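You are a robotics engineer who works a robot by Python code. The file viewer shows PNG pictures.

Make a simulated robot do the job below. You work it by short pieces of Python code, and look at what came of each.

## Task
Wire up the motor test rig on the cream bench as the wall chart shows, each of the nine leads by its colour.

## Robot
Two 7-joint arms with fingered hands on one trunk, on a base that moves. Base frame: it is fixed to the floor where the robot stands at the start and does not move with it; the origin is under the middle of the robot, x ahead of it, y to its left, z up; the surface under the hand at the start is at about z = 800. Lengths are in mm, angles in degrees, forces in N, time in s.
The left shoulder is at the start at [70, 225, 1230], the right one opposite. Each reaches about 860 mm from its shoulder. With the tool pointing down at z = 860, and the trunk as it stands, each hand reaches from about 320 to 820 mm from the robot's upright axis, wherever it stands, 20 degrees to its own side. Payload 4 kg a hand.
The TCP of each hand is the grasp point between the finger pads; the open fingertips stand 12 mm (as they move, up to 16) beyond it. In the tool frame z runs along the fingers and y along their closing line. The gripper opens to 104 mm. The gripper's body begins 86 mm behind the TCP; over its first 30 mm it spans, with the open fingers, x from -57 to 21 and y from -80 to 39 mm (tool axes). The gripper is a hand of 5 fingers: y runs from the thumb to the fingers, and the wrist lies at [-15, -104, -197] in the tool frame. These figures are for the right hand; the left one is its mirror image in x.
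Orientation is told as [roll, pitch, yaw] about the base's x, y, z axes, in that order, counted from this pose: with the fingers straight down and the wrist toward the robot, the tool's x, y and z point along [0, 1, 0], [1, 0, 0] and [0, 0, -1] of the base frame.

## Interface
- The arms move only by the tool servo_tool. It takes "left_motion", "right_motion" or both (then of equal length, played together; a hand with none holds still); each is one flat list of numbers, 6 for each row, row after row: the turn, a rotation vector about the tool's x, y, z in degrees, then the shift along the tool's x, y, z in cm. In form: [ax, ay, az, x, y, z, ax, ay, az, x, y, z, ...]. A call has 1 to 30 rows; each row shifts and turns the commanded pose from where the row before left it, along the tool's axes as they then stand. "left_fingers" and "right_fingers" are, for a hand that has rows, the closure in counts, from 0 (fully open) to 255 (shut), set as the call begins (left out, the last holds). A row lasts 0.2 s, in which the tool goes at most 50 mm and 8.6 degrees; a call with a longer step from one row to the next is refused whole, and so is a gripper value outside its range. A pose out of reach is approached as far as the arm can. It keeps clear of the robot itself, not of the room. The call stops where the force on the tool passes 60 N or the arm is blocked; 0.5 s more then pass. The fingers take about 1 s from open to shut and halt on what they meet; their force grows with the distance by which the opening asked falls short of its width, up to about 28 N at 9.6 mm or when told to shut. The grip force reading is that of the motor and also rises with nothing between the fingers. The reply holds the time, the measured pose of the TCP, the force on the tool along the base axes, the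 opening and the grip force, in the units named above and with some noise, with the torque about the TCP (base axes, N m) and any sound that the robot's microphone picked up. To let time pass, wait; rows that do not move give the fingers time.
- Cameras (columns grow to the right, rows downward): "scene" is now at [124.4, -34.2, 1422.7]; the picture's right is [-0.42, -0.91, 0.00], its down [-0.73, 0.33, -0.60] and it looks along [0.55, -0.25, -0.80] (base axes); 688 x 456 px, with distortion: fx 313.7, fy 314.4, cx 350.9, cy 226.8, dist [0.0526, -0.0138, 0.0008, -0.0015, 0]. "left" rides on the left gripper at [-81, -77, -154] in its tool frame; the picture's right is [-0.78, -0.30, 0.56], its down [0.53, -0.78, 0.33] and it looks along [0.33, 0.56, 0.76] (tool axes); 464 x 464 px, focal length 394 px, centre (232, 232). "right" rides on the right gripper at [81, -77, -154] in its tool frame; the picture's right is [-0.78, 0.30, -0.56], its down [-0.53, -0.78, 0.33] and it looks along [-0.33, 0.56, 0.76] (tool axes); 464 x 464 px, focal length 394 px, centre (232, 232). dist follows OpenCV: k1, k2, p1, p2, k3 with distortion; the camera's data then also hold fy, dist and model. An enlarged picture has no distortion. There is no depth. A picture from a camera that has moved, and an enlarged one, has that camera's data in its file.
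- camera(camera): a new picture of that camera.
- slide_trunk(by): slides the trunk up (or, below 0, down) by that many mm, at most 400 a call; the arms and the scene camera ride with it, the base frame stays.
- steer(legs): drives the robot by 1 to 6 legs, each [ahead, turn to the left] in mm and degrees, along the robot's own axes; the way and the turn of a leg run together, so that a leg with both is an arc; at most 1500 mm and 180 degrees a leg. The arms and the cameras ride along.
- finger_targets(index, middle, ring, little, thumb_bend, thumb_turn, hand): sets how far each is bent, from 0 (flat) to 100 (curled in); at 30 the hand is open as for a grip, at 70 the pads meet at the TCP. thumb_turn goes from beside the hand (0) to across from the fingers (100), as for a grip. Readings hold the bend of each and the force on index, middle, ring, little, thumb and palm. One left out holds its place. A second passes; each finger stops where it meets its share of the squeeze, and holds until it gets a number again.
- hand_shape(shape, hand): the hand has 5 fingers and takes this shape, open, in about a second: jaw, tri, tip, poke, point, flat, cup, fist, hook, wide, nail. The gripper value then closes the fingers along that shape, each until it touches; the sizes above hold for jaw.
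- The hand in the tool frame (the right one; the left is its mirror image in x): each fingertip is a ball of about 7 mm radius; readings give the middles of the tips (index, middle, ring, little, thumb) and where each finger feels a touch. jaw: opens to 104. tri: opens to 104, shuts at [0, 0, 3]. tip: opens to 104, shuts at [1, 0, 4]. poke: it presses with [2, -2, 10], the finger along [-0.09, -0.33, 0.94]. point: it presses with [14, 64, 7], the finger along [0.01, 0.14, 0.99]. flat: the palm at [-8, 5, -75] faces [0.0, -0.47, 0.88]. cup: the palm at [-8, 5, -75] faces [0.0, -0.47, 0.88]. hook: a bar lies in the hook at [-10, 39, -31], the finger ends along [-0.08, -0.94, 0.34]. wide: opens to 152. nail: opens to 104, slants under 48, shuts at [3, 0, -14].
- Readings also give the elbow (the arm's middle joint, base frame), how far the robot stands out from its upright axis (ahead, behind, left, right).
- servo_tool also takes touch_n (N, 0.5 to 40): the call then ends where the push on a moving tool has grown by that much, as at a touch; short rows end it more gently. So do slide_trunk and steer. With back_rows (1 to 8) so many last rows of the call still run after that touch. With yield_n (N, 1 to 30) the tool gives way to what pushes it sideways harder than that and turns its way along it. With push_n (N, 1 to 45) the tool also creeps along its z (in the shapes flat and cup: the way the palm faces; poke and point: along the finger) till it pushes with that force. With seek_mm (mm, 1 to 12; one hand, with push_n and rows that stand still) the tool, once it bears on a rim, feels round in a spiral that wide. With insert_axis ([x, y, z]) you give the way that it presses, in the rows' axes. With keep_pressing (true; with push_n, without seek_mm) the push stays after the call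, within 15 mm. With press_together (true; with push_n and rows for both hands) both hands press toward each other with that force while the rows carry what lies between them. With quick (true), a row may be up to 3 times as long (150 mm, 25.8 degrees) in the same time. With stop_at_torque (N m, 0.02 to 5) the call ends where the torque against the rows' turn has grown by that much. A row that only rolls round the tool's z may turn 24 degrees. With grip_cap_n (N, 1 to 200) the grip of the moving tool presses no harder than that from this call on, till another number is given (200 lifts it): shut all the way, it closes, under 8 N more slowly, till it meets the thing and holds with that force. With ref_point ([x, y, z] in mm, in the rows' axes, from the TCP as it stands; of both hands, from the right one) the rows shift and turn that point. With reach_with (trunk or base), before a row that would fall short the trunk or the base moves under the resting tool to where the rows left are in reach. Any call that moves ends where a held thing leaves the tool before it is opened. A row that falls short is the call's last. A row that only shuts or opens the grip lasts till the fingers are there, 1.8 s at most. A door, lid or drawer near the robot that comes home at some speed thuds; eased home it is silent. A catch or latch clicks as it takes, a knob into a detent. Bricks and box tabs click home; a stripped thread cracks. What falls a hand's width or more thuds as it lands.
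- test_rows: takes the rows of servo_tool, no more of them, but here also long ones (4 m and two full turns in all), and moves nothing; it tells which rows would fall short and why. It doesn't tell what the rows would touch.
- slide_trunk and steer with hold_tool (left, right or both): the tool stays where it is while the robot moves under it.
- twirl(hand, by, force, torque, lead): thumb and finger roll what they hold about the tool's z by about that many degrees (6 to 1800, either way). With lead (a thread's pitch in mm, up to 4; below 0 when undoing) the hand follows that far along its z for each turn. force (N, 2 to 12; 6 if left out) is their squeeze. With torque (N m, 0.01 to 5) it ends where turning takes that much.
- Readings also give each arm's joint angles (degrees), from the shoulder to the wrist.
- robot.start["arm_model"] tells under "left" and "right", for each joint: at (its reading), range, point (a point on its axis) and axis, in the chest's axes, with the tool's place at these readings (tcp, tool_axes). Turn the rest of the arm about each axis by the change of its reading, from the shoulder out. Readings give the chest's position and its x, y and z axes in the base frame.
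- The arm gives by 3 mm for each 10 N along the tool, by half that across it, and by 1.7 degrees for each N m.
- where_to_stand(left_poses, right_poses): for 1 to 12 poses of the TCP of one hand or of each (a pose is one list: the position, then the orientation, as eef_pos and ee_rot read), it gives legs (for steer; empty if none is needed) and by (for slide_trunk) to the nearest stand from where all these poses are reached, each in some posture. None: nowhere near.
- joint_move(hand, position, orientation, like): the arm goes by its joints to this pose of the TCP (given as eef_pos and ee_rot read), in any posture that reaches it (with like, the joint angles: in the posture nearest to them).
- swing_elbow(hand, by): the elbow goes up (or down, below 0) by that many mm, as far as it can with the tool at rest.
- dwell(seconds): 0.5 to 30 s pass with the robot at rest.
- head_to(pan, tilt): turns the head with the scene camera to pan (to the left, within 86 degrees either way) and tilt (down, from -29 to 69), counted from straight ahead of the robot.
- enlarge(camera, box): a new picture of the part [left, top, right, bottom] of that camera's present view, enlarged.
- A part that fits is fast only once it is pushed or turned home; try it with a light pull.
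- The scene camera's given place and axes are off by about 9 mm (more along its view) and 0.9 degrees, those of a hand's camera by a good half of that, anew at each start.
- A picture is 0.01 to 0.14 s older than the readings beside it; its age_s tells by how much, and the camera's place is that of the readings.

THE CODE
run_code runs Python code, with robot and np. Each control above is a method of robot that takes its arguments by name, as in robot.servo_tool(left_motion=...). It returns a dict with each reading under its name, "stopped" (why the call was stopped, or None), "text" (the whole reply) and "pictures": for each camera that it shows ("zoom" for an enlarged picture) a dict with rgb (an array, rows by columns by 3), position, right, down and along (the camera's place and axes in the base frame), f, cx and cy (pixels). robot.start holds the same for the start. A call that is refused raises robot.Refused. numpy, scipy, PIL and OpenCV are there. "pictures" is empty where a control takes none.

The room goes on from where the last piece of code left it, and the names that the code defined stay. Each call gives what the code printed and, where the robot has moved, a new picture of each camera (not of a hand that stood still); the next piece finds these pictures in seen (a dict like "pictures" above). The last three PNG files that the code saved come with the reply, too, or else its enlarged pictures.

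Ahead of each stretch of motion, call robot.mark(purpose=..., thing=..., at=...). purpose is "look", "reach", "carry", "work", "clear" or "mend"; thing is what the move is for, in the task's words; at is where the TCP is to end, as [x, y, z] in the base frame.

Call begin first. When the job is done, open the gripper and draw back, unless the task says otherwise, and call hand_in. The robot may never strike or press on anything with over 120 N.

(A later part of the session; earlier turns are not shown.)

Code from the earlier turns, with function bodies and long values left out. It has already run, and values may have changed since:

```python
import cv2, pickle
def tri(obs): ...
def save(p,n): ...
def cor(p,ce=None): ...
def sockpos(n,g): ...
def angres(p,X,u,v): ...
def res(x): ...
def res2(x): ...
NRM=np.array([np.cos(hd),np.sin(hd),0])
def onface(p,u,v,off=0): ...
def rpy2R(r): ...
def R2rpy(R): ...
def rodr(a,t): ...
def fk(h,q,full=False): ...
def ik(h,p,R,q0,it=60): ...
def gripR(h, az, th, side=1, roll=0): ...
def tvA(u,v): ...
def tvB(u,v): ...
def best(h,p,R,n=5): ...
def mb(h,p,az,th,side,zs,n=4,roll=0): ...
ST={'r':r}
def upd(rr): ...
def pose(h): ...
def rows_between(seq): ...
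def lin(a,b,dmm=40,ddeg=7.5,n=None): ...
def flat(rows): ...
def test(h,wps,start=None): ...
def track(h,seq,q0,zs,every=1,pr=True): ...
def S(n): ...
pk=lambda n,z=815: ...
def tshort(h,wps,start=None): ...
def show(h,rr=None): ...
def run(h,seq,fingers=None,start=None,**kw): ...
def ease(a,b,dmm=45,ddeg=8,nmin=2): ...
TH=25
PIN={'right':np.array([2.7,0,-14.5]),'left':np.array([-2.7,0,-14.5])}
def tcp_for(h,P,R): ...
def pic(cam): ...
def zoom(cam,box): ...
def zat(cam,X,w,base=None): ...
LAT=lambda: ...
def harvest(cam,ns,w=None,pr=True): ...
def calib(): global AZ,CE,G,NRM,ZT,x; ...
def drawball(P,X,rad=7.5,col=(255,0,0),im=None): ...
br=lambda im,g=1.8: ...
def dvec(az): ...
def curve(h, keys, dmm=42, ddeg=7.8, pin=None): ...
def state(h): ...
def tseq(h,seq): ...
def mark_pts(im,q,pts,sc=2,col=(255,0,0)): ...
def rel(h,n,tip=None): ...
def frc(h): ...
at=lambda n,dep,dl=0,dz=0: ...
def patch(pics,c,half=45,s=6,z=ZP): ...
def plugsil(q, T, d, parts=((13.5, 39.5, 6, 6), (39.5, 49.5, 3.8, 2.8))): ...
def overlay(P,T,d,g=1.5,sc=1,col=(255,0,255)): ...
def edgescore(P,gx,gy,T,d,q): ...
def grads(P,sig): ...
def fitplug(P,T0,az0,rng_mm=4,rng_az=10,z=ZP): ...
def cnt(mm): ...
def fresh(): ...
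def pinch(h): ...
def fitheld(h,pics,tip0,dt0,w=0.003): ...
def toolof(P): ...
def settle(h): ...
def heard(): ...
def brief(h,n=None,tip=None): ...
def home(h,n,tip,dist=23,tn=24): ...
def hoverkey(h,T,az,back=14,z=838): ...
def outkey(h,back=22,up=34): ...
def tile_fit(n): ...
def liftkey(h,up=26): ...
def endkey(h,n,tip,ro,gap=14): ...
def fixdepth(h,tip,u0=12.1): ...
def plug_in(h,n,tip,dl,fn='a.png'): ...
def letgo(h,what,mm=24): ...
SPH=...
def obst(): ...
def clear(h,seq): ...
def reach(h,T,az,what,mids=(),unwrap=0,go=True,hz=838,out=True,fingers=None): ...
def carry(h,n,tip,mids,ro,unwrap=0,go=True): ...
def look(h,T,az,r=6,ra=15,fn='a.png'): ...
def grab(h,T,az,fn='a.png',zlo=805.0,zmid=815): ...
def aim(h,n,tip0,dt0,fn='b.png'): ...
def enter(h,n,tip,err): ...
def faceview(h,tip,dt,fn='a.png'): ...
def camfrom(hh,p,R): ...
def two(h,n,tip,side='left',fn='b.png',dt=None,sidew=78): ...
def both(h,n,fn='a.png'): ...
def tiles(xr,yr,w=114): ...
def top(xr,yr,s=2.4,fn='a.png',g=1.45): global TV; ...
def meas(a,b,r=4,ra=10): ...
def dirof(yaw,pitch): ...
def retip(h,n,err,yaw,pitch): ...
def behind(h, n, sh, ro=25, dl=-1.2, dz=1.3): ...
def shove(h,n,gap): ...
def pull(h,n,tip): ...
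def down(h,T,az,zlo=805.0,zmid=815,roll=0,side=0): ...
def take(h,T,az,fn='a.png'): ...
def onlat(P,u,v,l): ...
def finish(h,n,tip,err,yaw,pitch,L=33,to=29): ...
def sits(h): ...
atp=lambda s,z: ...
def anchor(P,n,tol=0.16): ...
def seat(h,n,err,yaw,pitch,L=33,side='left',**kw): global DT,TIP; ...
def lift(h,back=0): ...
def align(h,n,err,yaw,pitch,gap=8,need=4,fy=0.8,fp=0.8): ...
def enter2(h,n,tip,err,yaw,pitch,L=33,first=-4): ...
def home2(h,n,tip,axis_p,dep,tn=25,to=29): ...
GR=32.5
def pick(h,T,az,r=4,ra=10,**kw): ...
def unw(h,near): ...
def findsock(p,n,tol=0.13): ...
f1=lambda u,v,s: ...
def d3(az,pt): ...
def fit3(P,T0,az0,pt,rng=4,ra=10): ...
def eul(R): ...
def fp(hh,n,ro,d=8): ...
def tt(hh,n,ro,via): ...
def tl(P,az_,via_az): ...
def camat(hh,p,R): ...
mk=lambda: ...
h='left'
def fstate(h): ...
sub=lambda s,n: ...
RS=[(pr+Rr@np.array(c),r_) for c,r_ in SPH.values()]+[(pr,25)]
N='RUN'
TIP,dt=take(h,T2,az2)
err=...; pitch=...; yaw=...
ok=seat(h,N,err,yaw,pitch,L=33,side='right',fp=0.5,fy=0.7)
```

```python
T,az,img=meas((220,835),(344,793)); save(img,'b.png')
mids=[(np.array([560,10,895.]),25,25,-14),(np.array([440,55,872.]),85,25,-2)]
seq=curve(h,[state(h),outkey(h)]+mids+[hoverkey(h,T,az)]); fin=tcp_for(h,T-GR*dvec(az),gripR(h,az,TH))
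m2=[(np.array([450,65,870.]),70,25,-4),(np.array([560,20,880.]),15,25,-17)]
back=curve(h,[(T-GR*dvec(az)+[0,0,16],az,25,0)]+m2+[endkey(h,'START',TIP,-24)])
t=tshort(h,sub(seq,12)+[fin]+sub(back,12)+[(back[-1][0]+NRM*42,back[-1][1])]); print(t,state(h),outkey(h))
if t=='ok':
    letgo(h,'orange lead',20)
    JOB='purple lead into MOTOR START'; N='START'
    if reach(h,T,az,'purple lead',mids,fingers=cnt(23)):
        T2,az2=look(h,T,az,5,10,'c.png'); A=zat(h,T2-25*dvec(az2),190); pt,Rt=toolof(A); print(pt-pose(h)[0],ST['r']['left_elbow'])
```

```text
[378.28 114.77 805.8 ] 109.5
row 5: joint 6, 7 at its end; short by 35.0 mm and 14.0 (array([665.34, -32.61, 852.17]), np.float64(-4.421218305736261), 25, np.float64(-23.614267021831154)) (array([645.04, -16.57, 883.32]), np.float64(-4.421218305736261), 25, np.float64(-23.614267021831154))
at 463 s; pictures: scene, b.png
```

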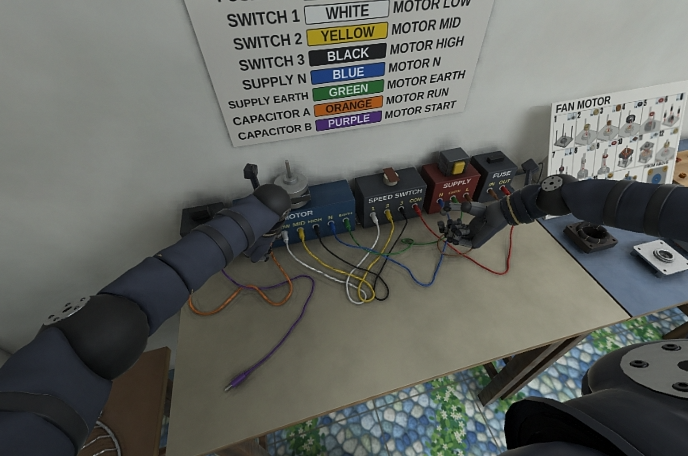

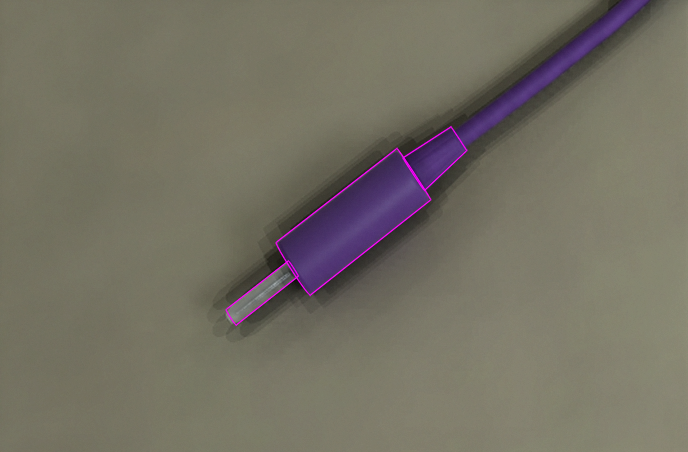

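```python
print(ST['r']['left_joint angles'],ST['r']['left_elbow'],{k:v for k,v in ST['r'].items() if 'allow' in k})
am=robot.start['arm_model']['left']; print(am if len(str(am))<2500 else str(am)[:2500])
print(test(h,sub(seq,12)+[fin])[:900])
mids_cw=[(np.array([540,10,895.]),-50,25,-10),(np.array([430,60,880.]),-190,25,0)]
seq_cw=curve(h,[state(h),outkey(h)]+mids_cw+[hoverkey(h,T,az-360)])
print(len(seq_cw),test(h,sub(seq_cw,20)+[fin])[:600])
```

```text
[65.8, -6.6, -80.3, 44.3, 40.5, -80.8, 152.7] [369.7, 169.8, 1100.7] {"left joints allow a turn about the tool's z of": [130.0, -30.0]}
{'at': [112.49, 27.91, -72.11, 115.96, 83.0, -105.31, 85.17], 'range': [[-66.0, 170.0], [-23.0, 147.0], [-147.0, 147.0], [2.0, 144.0], [-164.0, 164.0], [-115.0, 115.0], [-172.0, 172.0]], 'point': [[69.8, 155.1, 0.1], [69.8, 225.1, 0.1], [150.6, 271.5, 33.5], [345.1, 362.8, 120.7], [353.1, 268.5, 156.6], [333.5, 65.9, 211.5], [366.6, 65.9, 167.6]], 'axis': [[0.0, -1.0, 0.0001], [-0.3827, 0.0001, 0.9239], [-0.8164, -0.4681, -0.3381], [0.497, -0.2716, -0.8241], [0.0932, 0.961, -0.2605], [-0.7958, -0.0854, -0.5996], [-0.6018, 0.0001, 0.7987]], 'slides': [False, False, False, False, False, False, False], 'tcp': [437.9, 50.9, 14.3], 'tool_axes': [[-0.0008, 1.0, -0.0007], [1.0, 0.0008, -0.0001], [-0.0001, -0.0007, -1.0]]}
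left hand would fall short: row 5, 6, 7, 8, 9, 10, 11, 12, 13 (row 5: joint 6, 7 at its end (1 is at the shoulder); short by 35.0 mm and 14.0 degrees; another posture of the arm reaches the last pose; with reach_with the robot looks for a place from which the rows are in reach)
left fingertips at the last pose, as now bent (base frame): [[376.0, 82.0, 805.0], [396.0, 57.0, 841.0], [405.0, 42.0, 840.0], [409.0, 29.0, 839.0], [396.0, 86.0, 805.0]]
36 every row is in reach
left fingertips at the last pose, as now bent (base frame): [[376.0, 83.0, 805.0], [396.0, 57.0, 841.0], [405.0, 42.0, 840.0], [409.0, 29.0, 839.0], [396.0, 86.0, 805.0]]
at 463 s; pictures: scene
```

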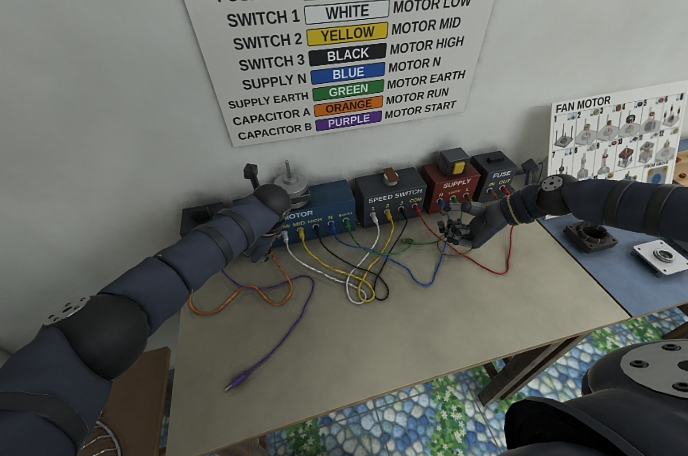

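```python
az=az-360
m2=[(np.array([415,70,885.]),-205,25,0),(np.array([475,45,895.]),-110,25,-3),(np.array([565,15,882.]),-35,25,-16)]
back=curve(h,[(T-GR*dvec(az)+[0,0,16],az,25,0)]+m2+[endkey(h,'START',TIP,-24)])
t=tshort(h,sub(seq_cw,13)+[fin]+sub(back,14)+[(back[-1][0]+NRM*42,back[-1][1])]); print(t,len(back),clear(h,seq_cw[2:]),clear(h,back))
print('to right hand',min(np.linalg.norm(p_+R_@(np.array(c)*[-1,1,1])-x)-r_-r2 for p_,R_ in seq_cw+back for c,r_ in SPH.values() for x,r2 in RS))
if t=='ok':
    letgo(h,'orange lead',20)
    JOB='purple lead into MOTOR START'; N='START'
    if reach(h,T,az,'purple lead',mids_cw,fingers=cnt(23)):
        T2,az2=look(h,T,az,5,10,'c.png'); A=zat(h,T2-25*dvec(az2),190); pt,Rt=toolof(A); print(pt-pose(h)[0],ST['r']['left_elbow'])
```

```text
ok 34 {} {}
to right hand 279.56260653662395
test ok 36 {}
t 473.6 stop  F [ 0.51 -0.04 -0.2 ] grip 0.0 gap 23.3 ff [0.0, 0.0, 0.0, 0.0, 0.0, 0.0] [] rel 
plug [377.89 116.93 805.8 ] -250.6 moved [-0.39  2.16] -0.1
[-1.81  1.63 -0.97] [381.4, 262.4, 1128.0]
at 474 s; pictures: scene, left, c.png
```

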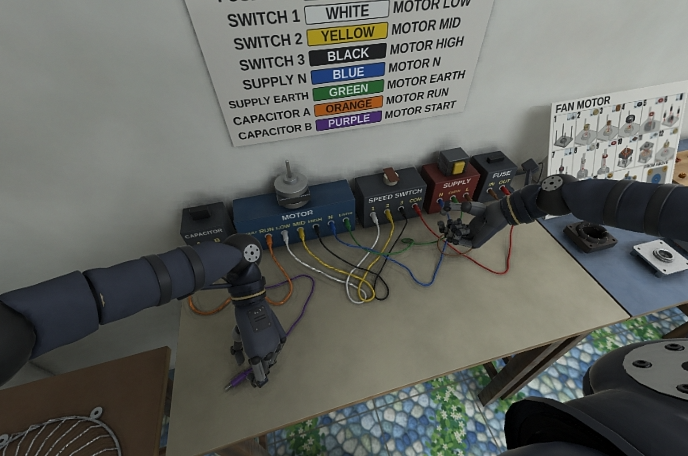

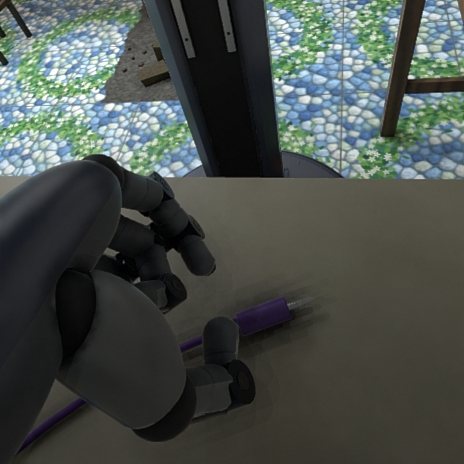

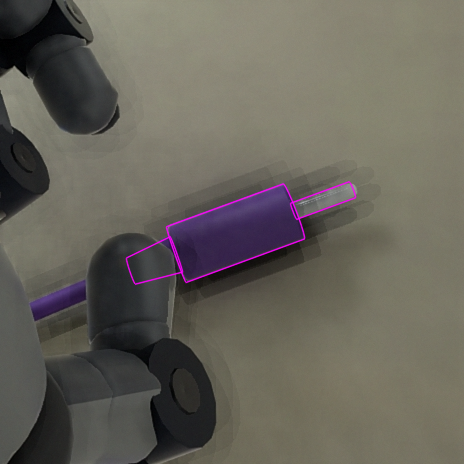

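```python
Tq=T2+np.array([1.2,-1.2,0]); TIP=None
z=down(h,Tq,az2)
if z<810.8:
    TIP,dt=take(h,T2,az2)
    if sits(h):
        robot.mark(purpose='carry',thing=JOB,at=(S(N)-NRM*10-[0,0,12]).round(1).tolist()); lift(h)
        if sits(h) and carry(h,N,TIP,m2,-24,unwrap=unw(h,-250)):
            sits(h); err,yaw,pitch=two(h,N,TIP,side='right')
```

```text
t 476.1 stop stopped in row 4 (left hand): the force on the tool changed  F [0.18 1.03 2.  ] grip 0.0 gap 23.1 ff [0.1, 0.0, 0.0, 0.1, 1.9, 0.0] [] rel 
pinch at [388.5   83.61 809.47] want [389.86  85.07 805.8 ] tips z [809.3 810.6]
t 477.9 stop  F [-0.72  0.12  4.  ] grip 4.5 gap 6.6 ff [6.0, 0.0, 0.1, 0.1, 5.4, 0.0] [] rel 
tip in hand [-32.04  -0.47   1.59] [-0.91 -0.02  0.41]
tips [ -4.3   8.6 -13.4] [ -2.6 -13.2 -15.2] touch [[-1.8, 5.8, -12.1], None, None, None, [-2.9, -8.5, -13.1]]
t 478.9 stop  F [-0.26 -1.24  0.  ] grip 2.7 gap 6.2 ff [3.5, 0.0, 0.0, 0.1, 3.5, 0.0] [] rel 
tips [ -4.1   8.7 -13.3] [ -2.6 -13.2 -15.2] touch [[-2.6, 3.6, -13.2], None, None, None, [-2.7, -6.5, -13.8]]
test ok 34 {} home {'knuckle': 13, 'thumb': 17}
t 486.6 stop  F [-0.6  -0.07  0.  ] grip 2.7 gap 5.7 ff [3.7, 0.0, 0.0, 0.0, 3.7, 0.0] [] rel [-15.06  -1.77  -0.93]
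tips [ -4.2  10.1 -14.4] [ -2.6 -13.2 -15.2] touch [[-2.7, 4.1, -12.4], None, None, None, [-3.3, -6.7, -13.0]]
tip err [-14.72  -6.39  -5.71] yaw -4.7 pitch -1.5 shift [ 0.45 -2.29 -4.  ]
at 487 s; pictures: scene, left, a.png, b.png
```

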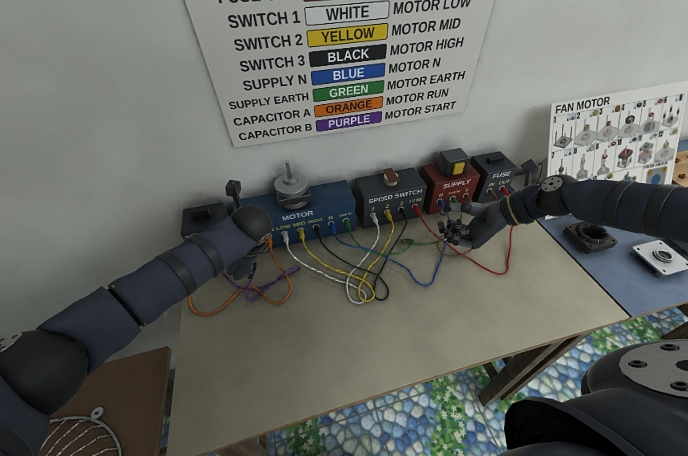

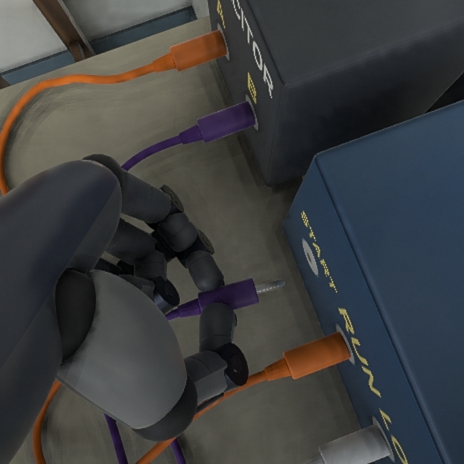

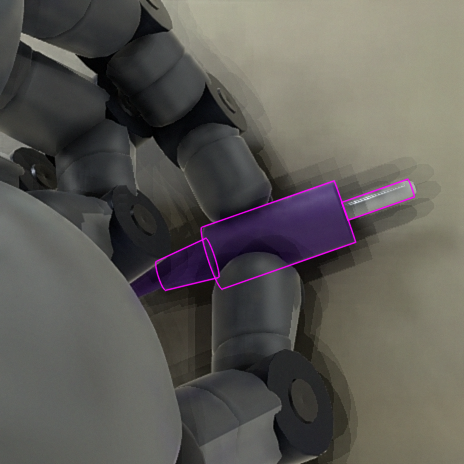

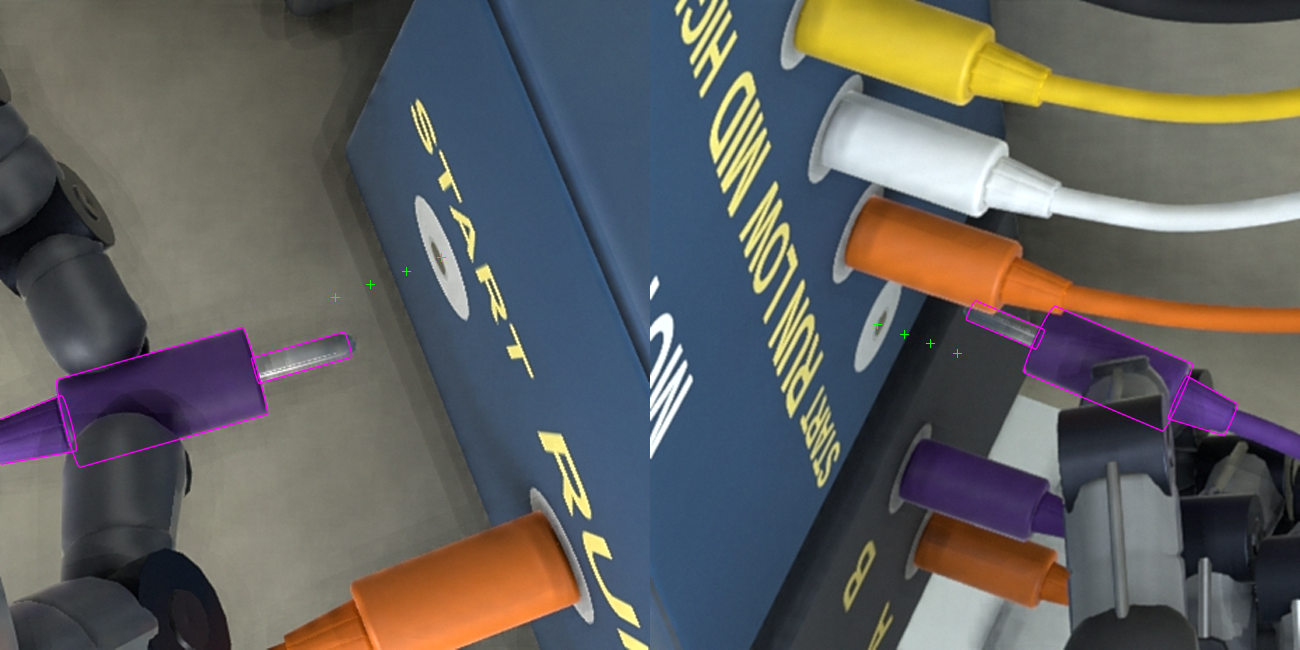

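```python
ok=seat(h,N,err,yaw,pitch,L=33,side='right',fy=0.7)
print(ok)
```

```text
k 1 left [-1.41 -1.49] {'knuckle': 19, 'thumb': 18} ok
t 487.6 stop  F [-0.23 -0.63  0.5 ] grip 3.6 gap 5.3 ff [3.5, 0.1, 0.0, 0.0, 3.4, 0.0] [] rel [-6.34  0.19  0.14]
tip err [-7.16 -1.02 -0.62] yaw -2.2 pitch -2.7 shift [-0.78 -0.79 -0.17]
t 489.7 stop  F [-2.45  0.32 -0.3 ] grip 7.2 gap 5.4 ff [6.0, 0.0, 0.0, 0.0, 5.7, 0.0] [] rel [6.13 0.21 0.24]
  depth 5.3
tips [ -3.7   8.7 -12.8] [ -2.2 -12.  -14.8] touch [[-3.3, 3.9, -10.3], None, None, None, [-3.0, -6.6, -10.2]]
t 492.1 stop  F [-21.28   0.38   1.5 ] grip 28.0 gap 3.9 ff [28.8, 0.0, 0.0, 0.0, 28.9, 0.0] ['heard: snap'] rel [20.38 -0.82 -1.3 ]
t 493.3 stop  F [ 6.05 -1.82 -0.8 ] grip 28.1 gap 2.2 ff [24.8, 0.0, 0.0, 0.0, 27.0, 0.0] [] rel [17.61 -1.59 -0.46]
SNAPPED
True
at 493 s; pictures: scene, left, b.png, a.png
```

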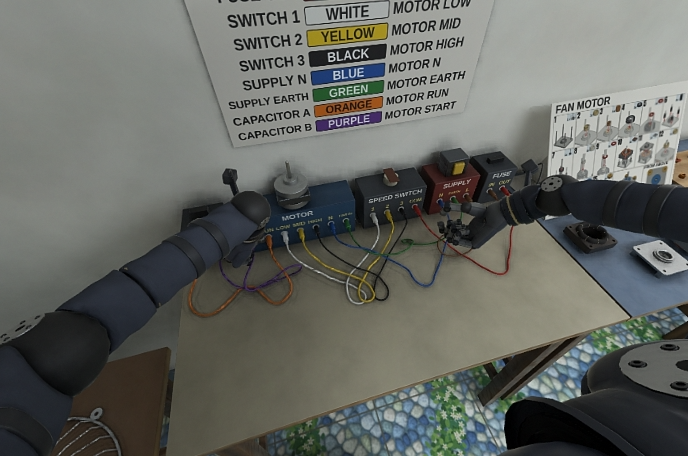

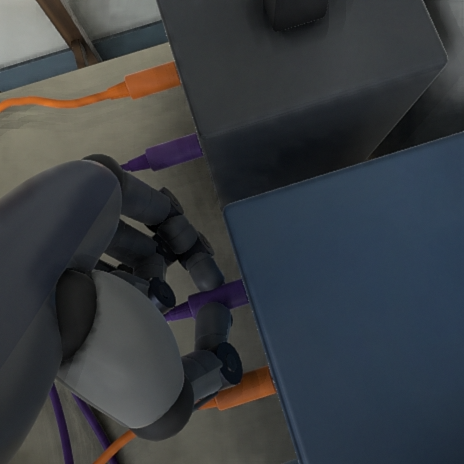

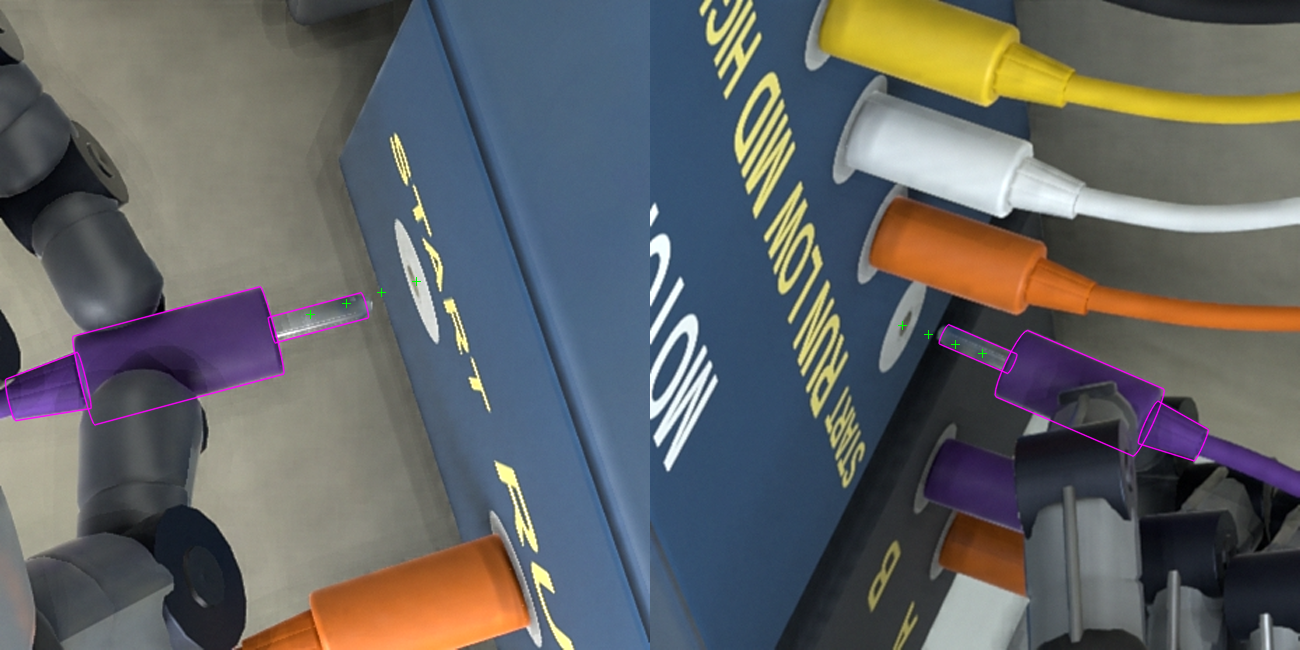

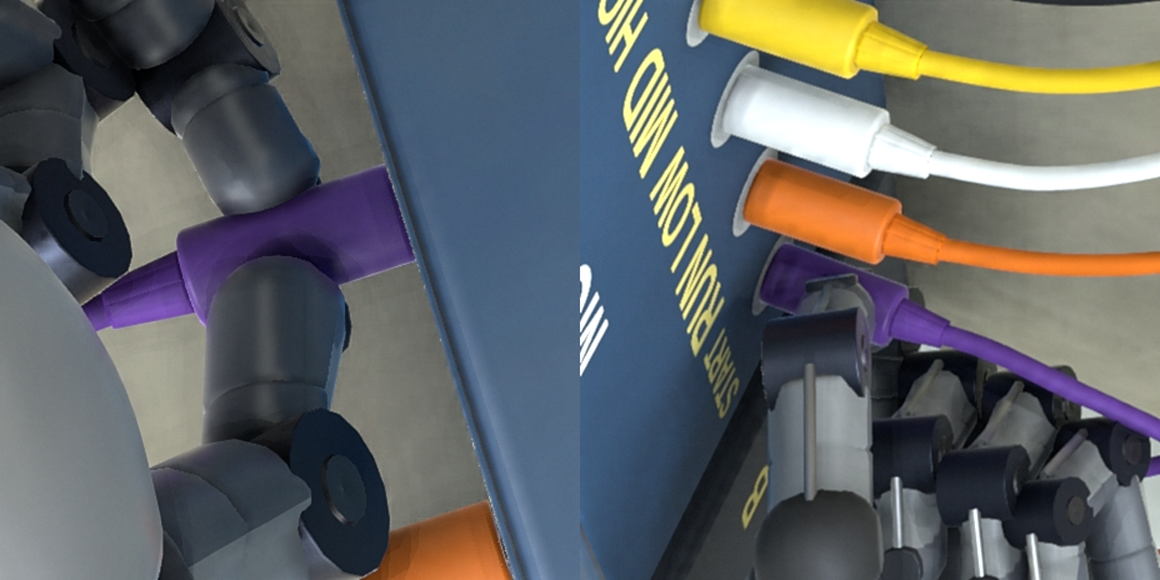

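```python
eL=(np.array([450,170,990.]),-15,20,-20); eR=(np.array([390,-440,1010.]),-10,25,70)
sL_=curve('left',[state('left'),outkey('left'),(np.array([590,60,925.]),-6,25,-24),eL]); print(tseq('left',sL_),clear('left',sL_[2:]))
sR_=curve('right',[(pose('right')[0]+pose('right')[1]@PIN['right'],-10,25,85),eR]); print(tseq('right',sR_),len(sL_),len(sR_))
robot.mark(purpose='clear',thing='purple lead',at=sL_[-1][0].round(1).tolist())
p,R=pose('left'); run('left',[(p,R),(p,R)],fingers=cnt(21))
run('left',curve('left',[state('left'),outkey('left'),(np.array([622,38,902.]),-5,25,-24)])); brief('left')
a=curve('left',[state('left'),eL]); n=len(a)
b=ease(pose('right'),sR_[-1],nmin=n); 
while len(b)<n: b.append(b[-1])
while len(a)<len(b): a.append(a[-1])
upd(robot.servo_tool(left_motion=flat(rows_between([pose('left')]+a)),right_motion=flat(rows_between([pose('right')]+b)),left_fingers=0,right_fingers=0)); brief('left'); brief('right')
```

```text
ok {}
ok 10 6
t 497.1 stop  F [ 0.31 -0.07 -0.5 ] grip 0.0 gap 21.1 ff [0.0, 0.0, 0.0, 0.0, 0.0, 0.1] [] rel 
t 499.2 stop  F [0.68 0.18 0.2 ] grip 0.1 gap 99.3 ff [0.0, 0.1, 0.0, 0.0, 0.0, 0.0] [] rel 
t 499.2 stop  F [-1.06  0.48  0.3 ] grip 0.1 gap 100.1 ff [0.0, 0.0, 0.1, 0.0, 0.0, 0.1] [] rel
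at 499 s; pictures: scene, right, left
```

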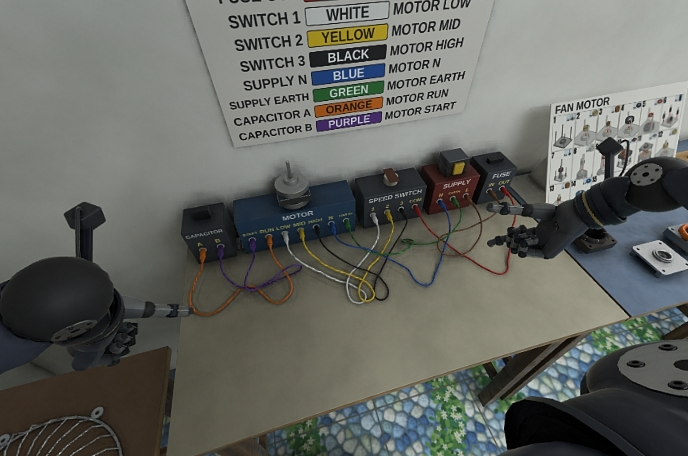

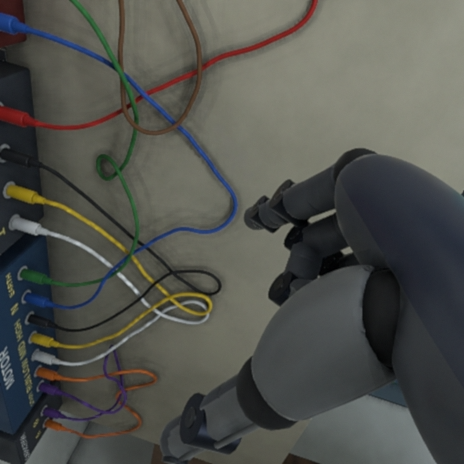

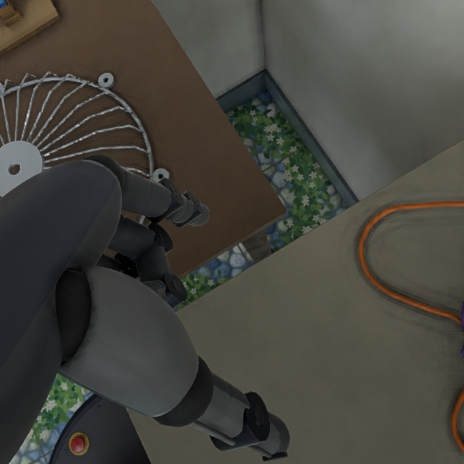

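```python
z1=zoom('scene',[178,190,298,270]); z2=zoom('scene',[270,180,390,260]); z3=zoom('scene',[352,158,472,238]); z4=zoom('scene',[415,145,535,225])
save(br(np.vstack([np.hstack([z1['rgb'],z2['rgb']]),np.hstack([z3['rgb'],z4['rgb']])]),1.5),'a.png')
z5=zoom('scene',[200,0,500,150]); save(br(z5['rgb'],1.2),'b.png')
z6=zoom('scene',[170,140,540,330]); save(cv2.resize(br(z6['rgb'],1.4),None,fx=2,fy=2,interpolation=cv2.INTER_CUBIC),'c.png')
```

```text
at 499 s; pictures: a.png, b.png, c.png
```

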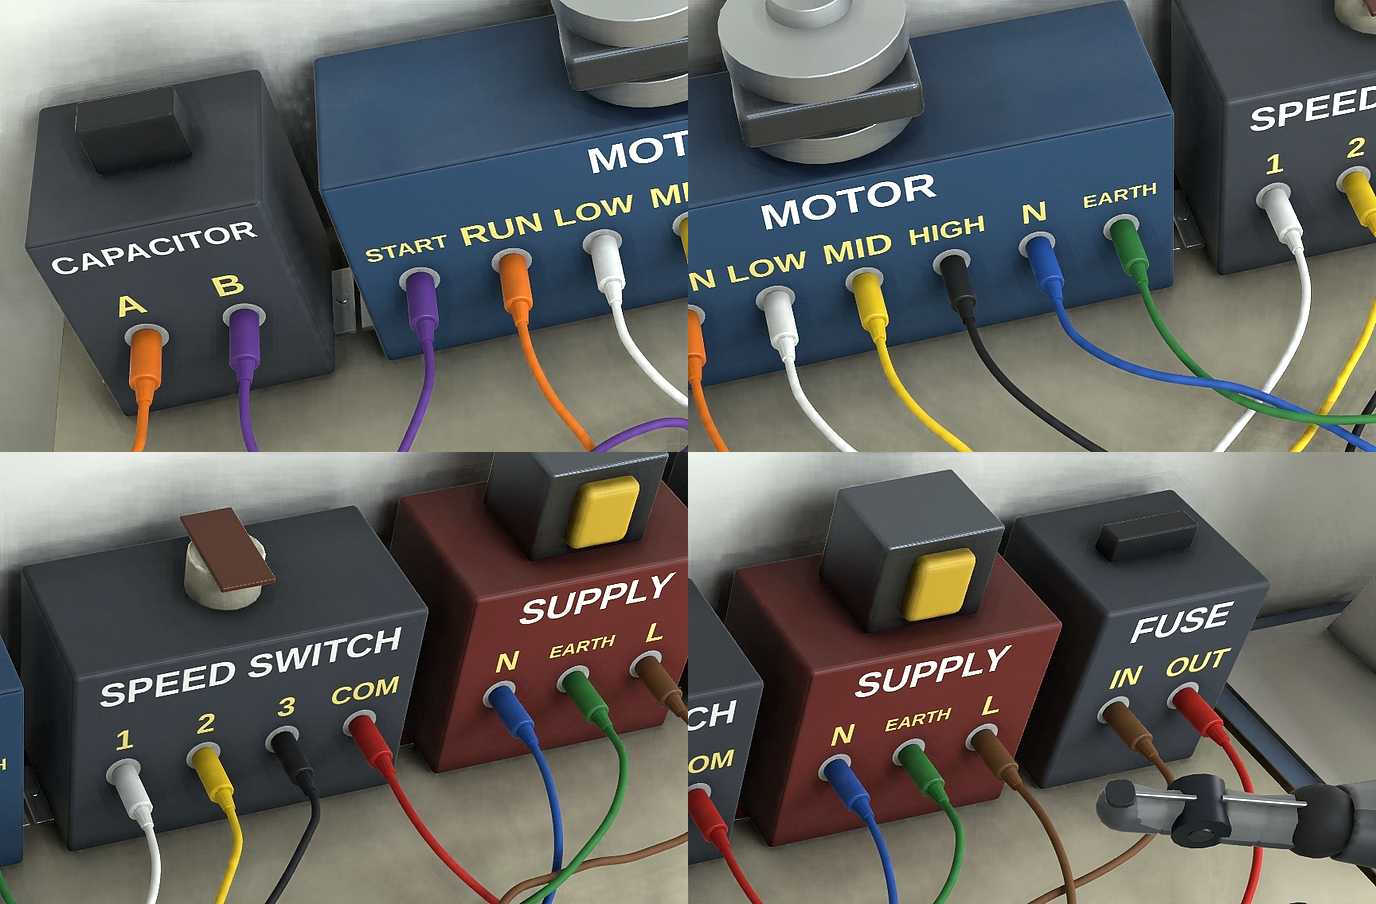

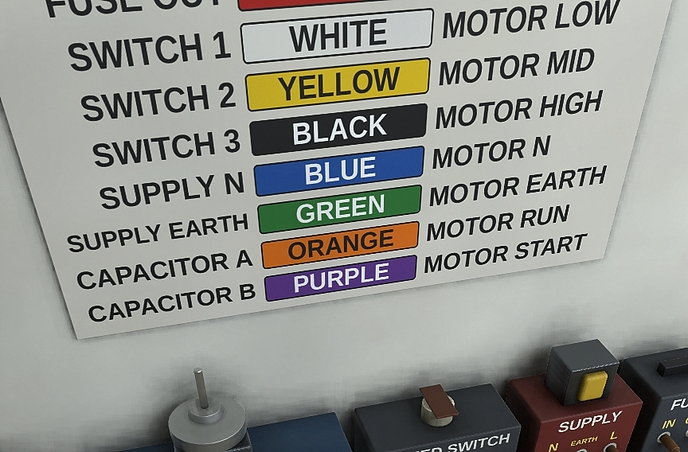

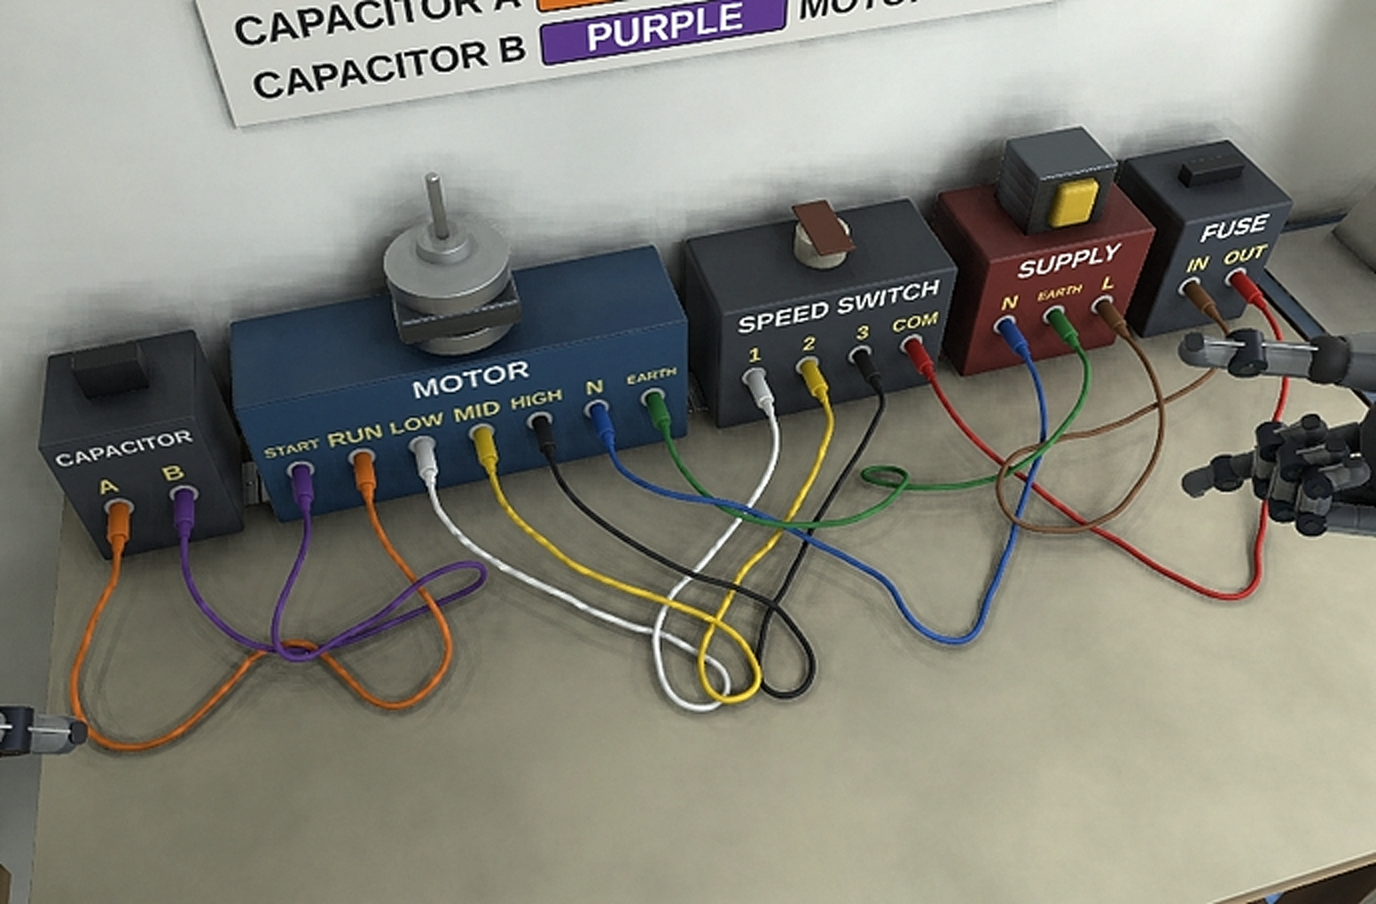

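Request:
hand_in()

```text
Handed in.
```

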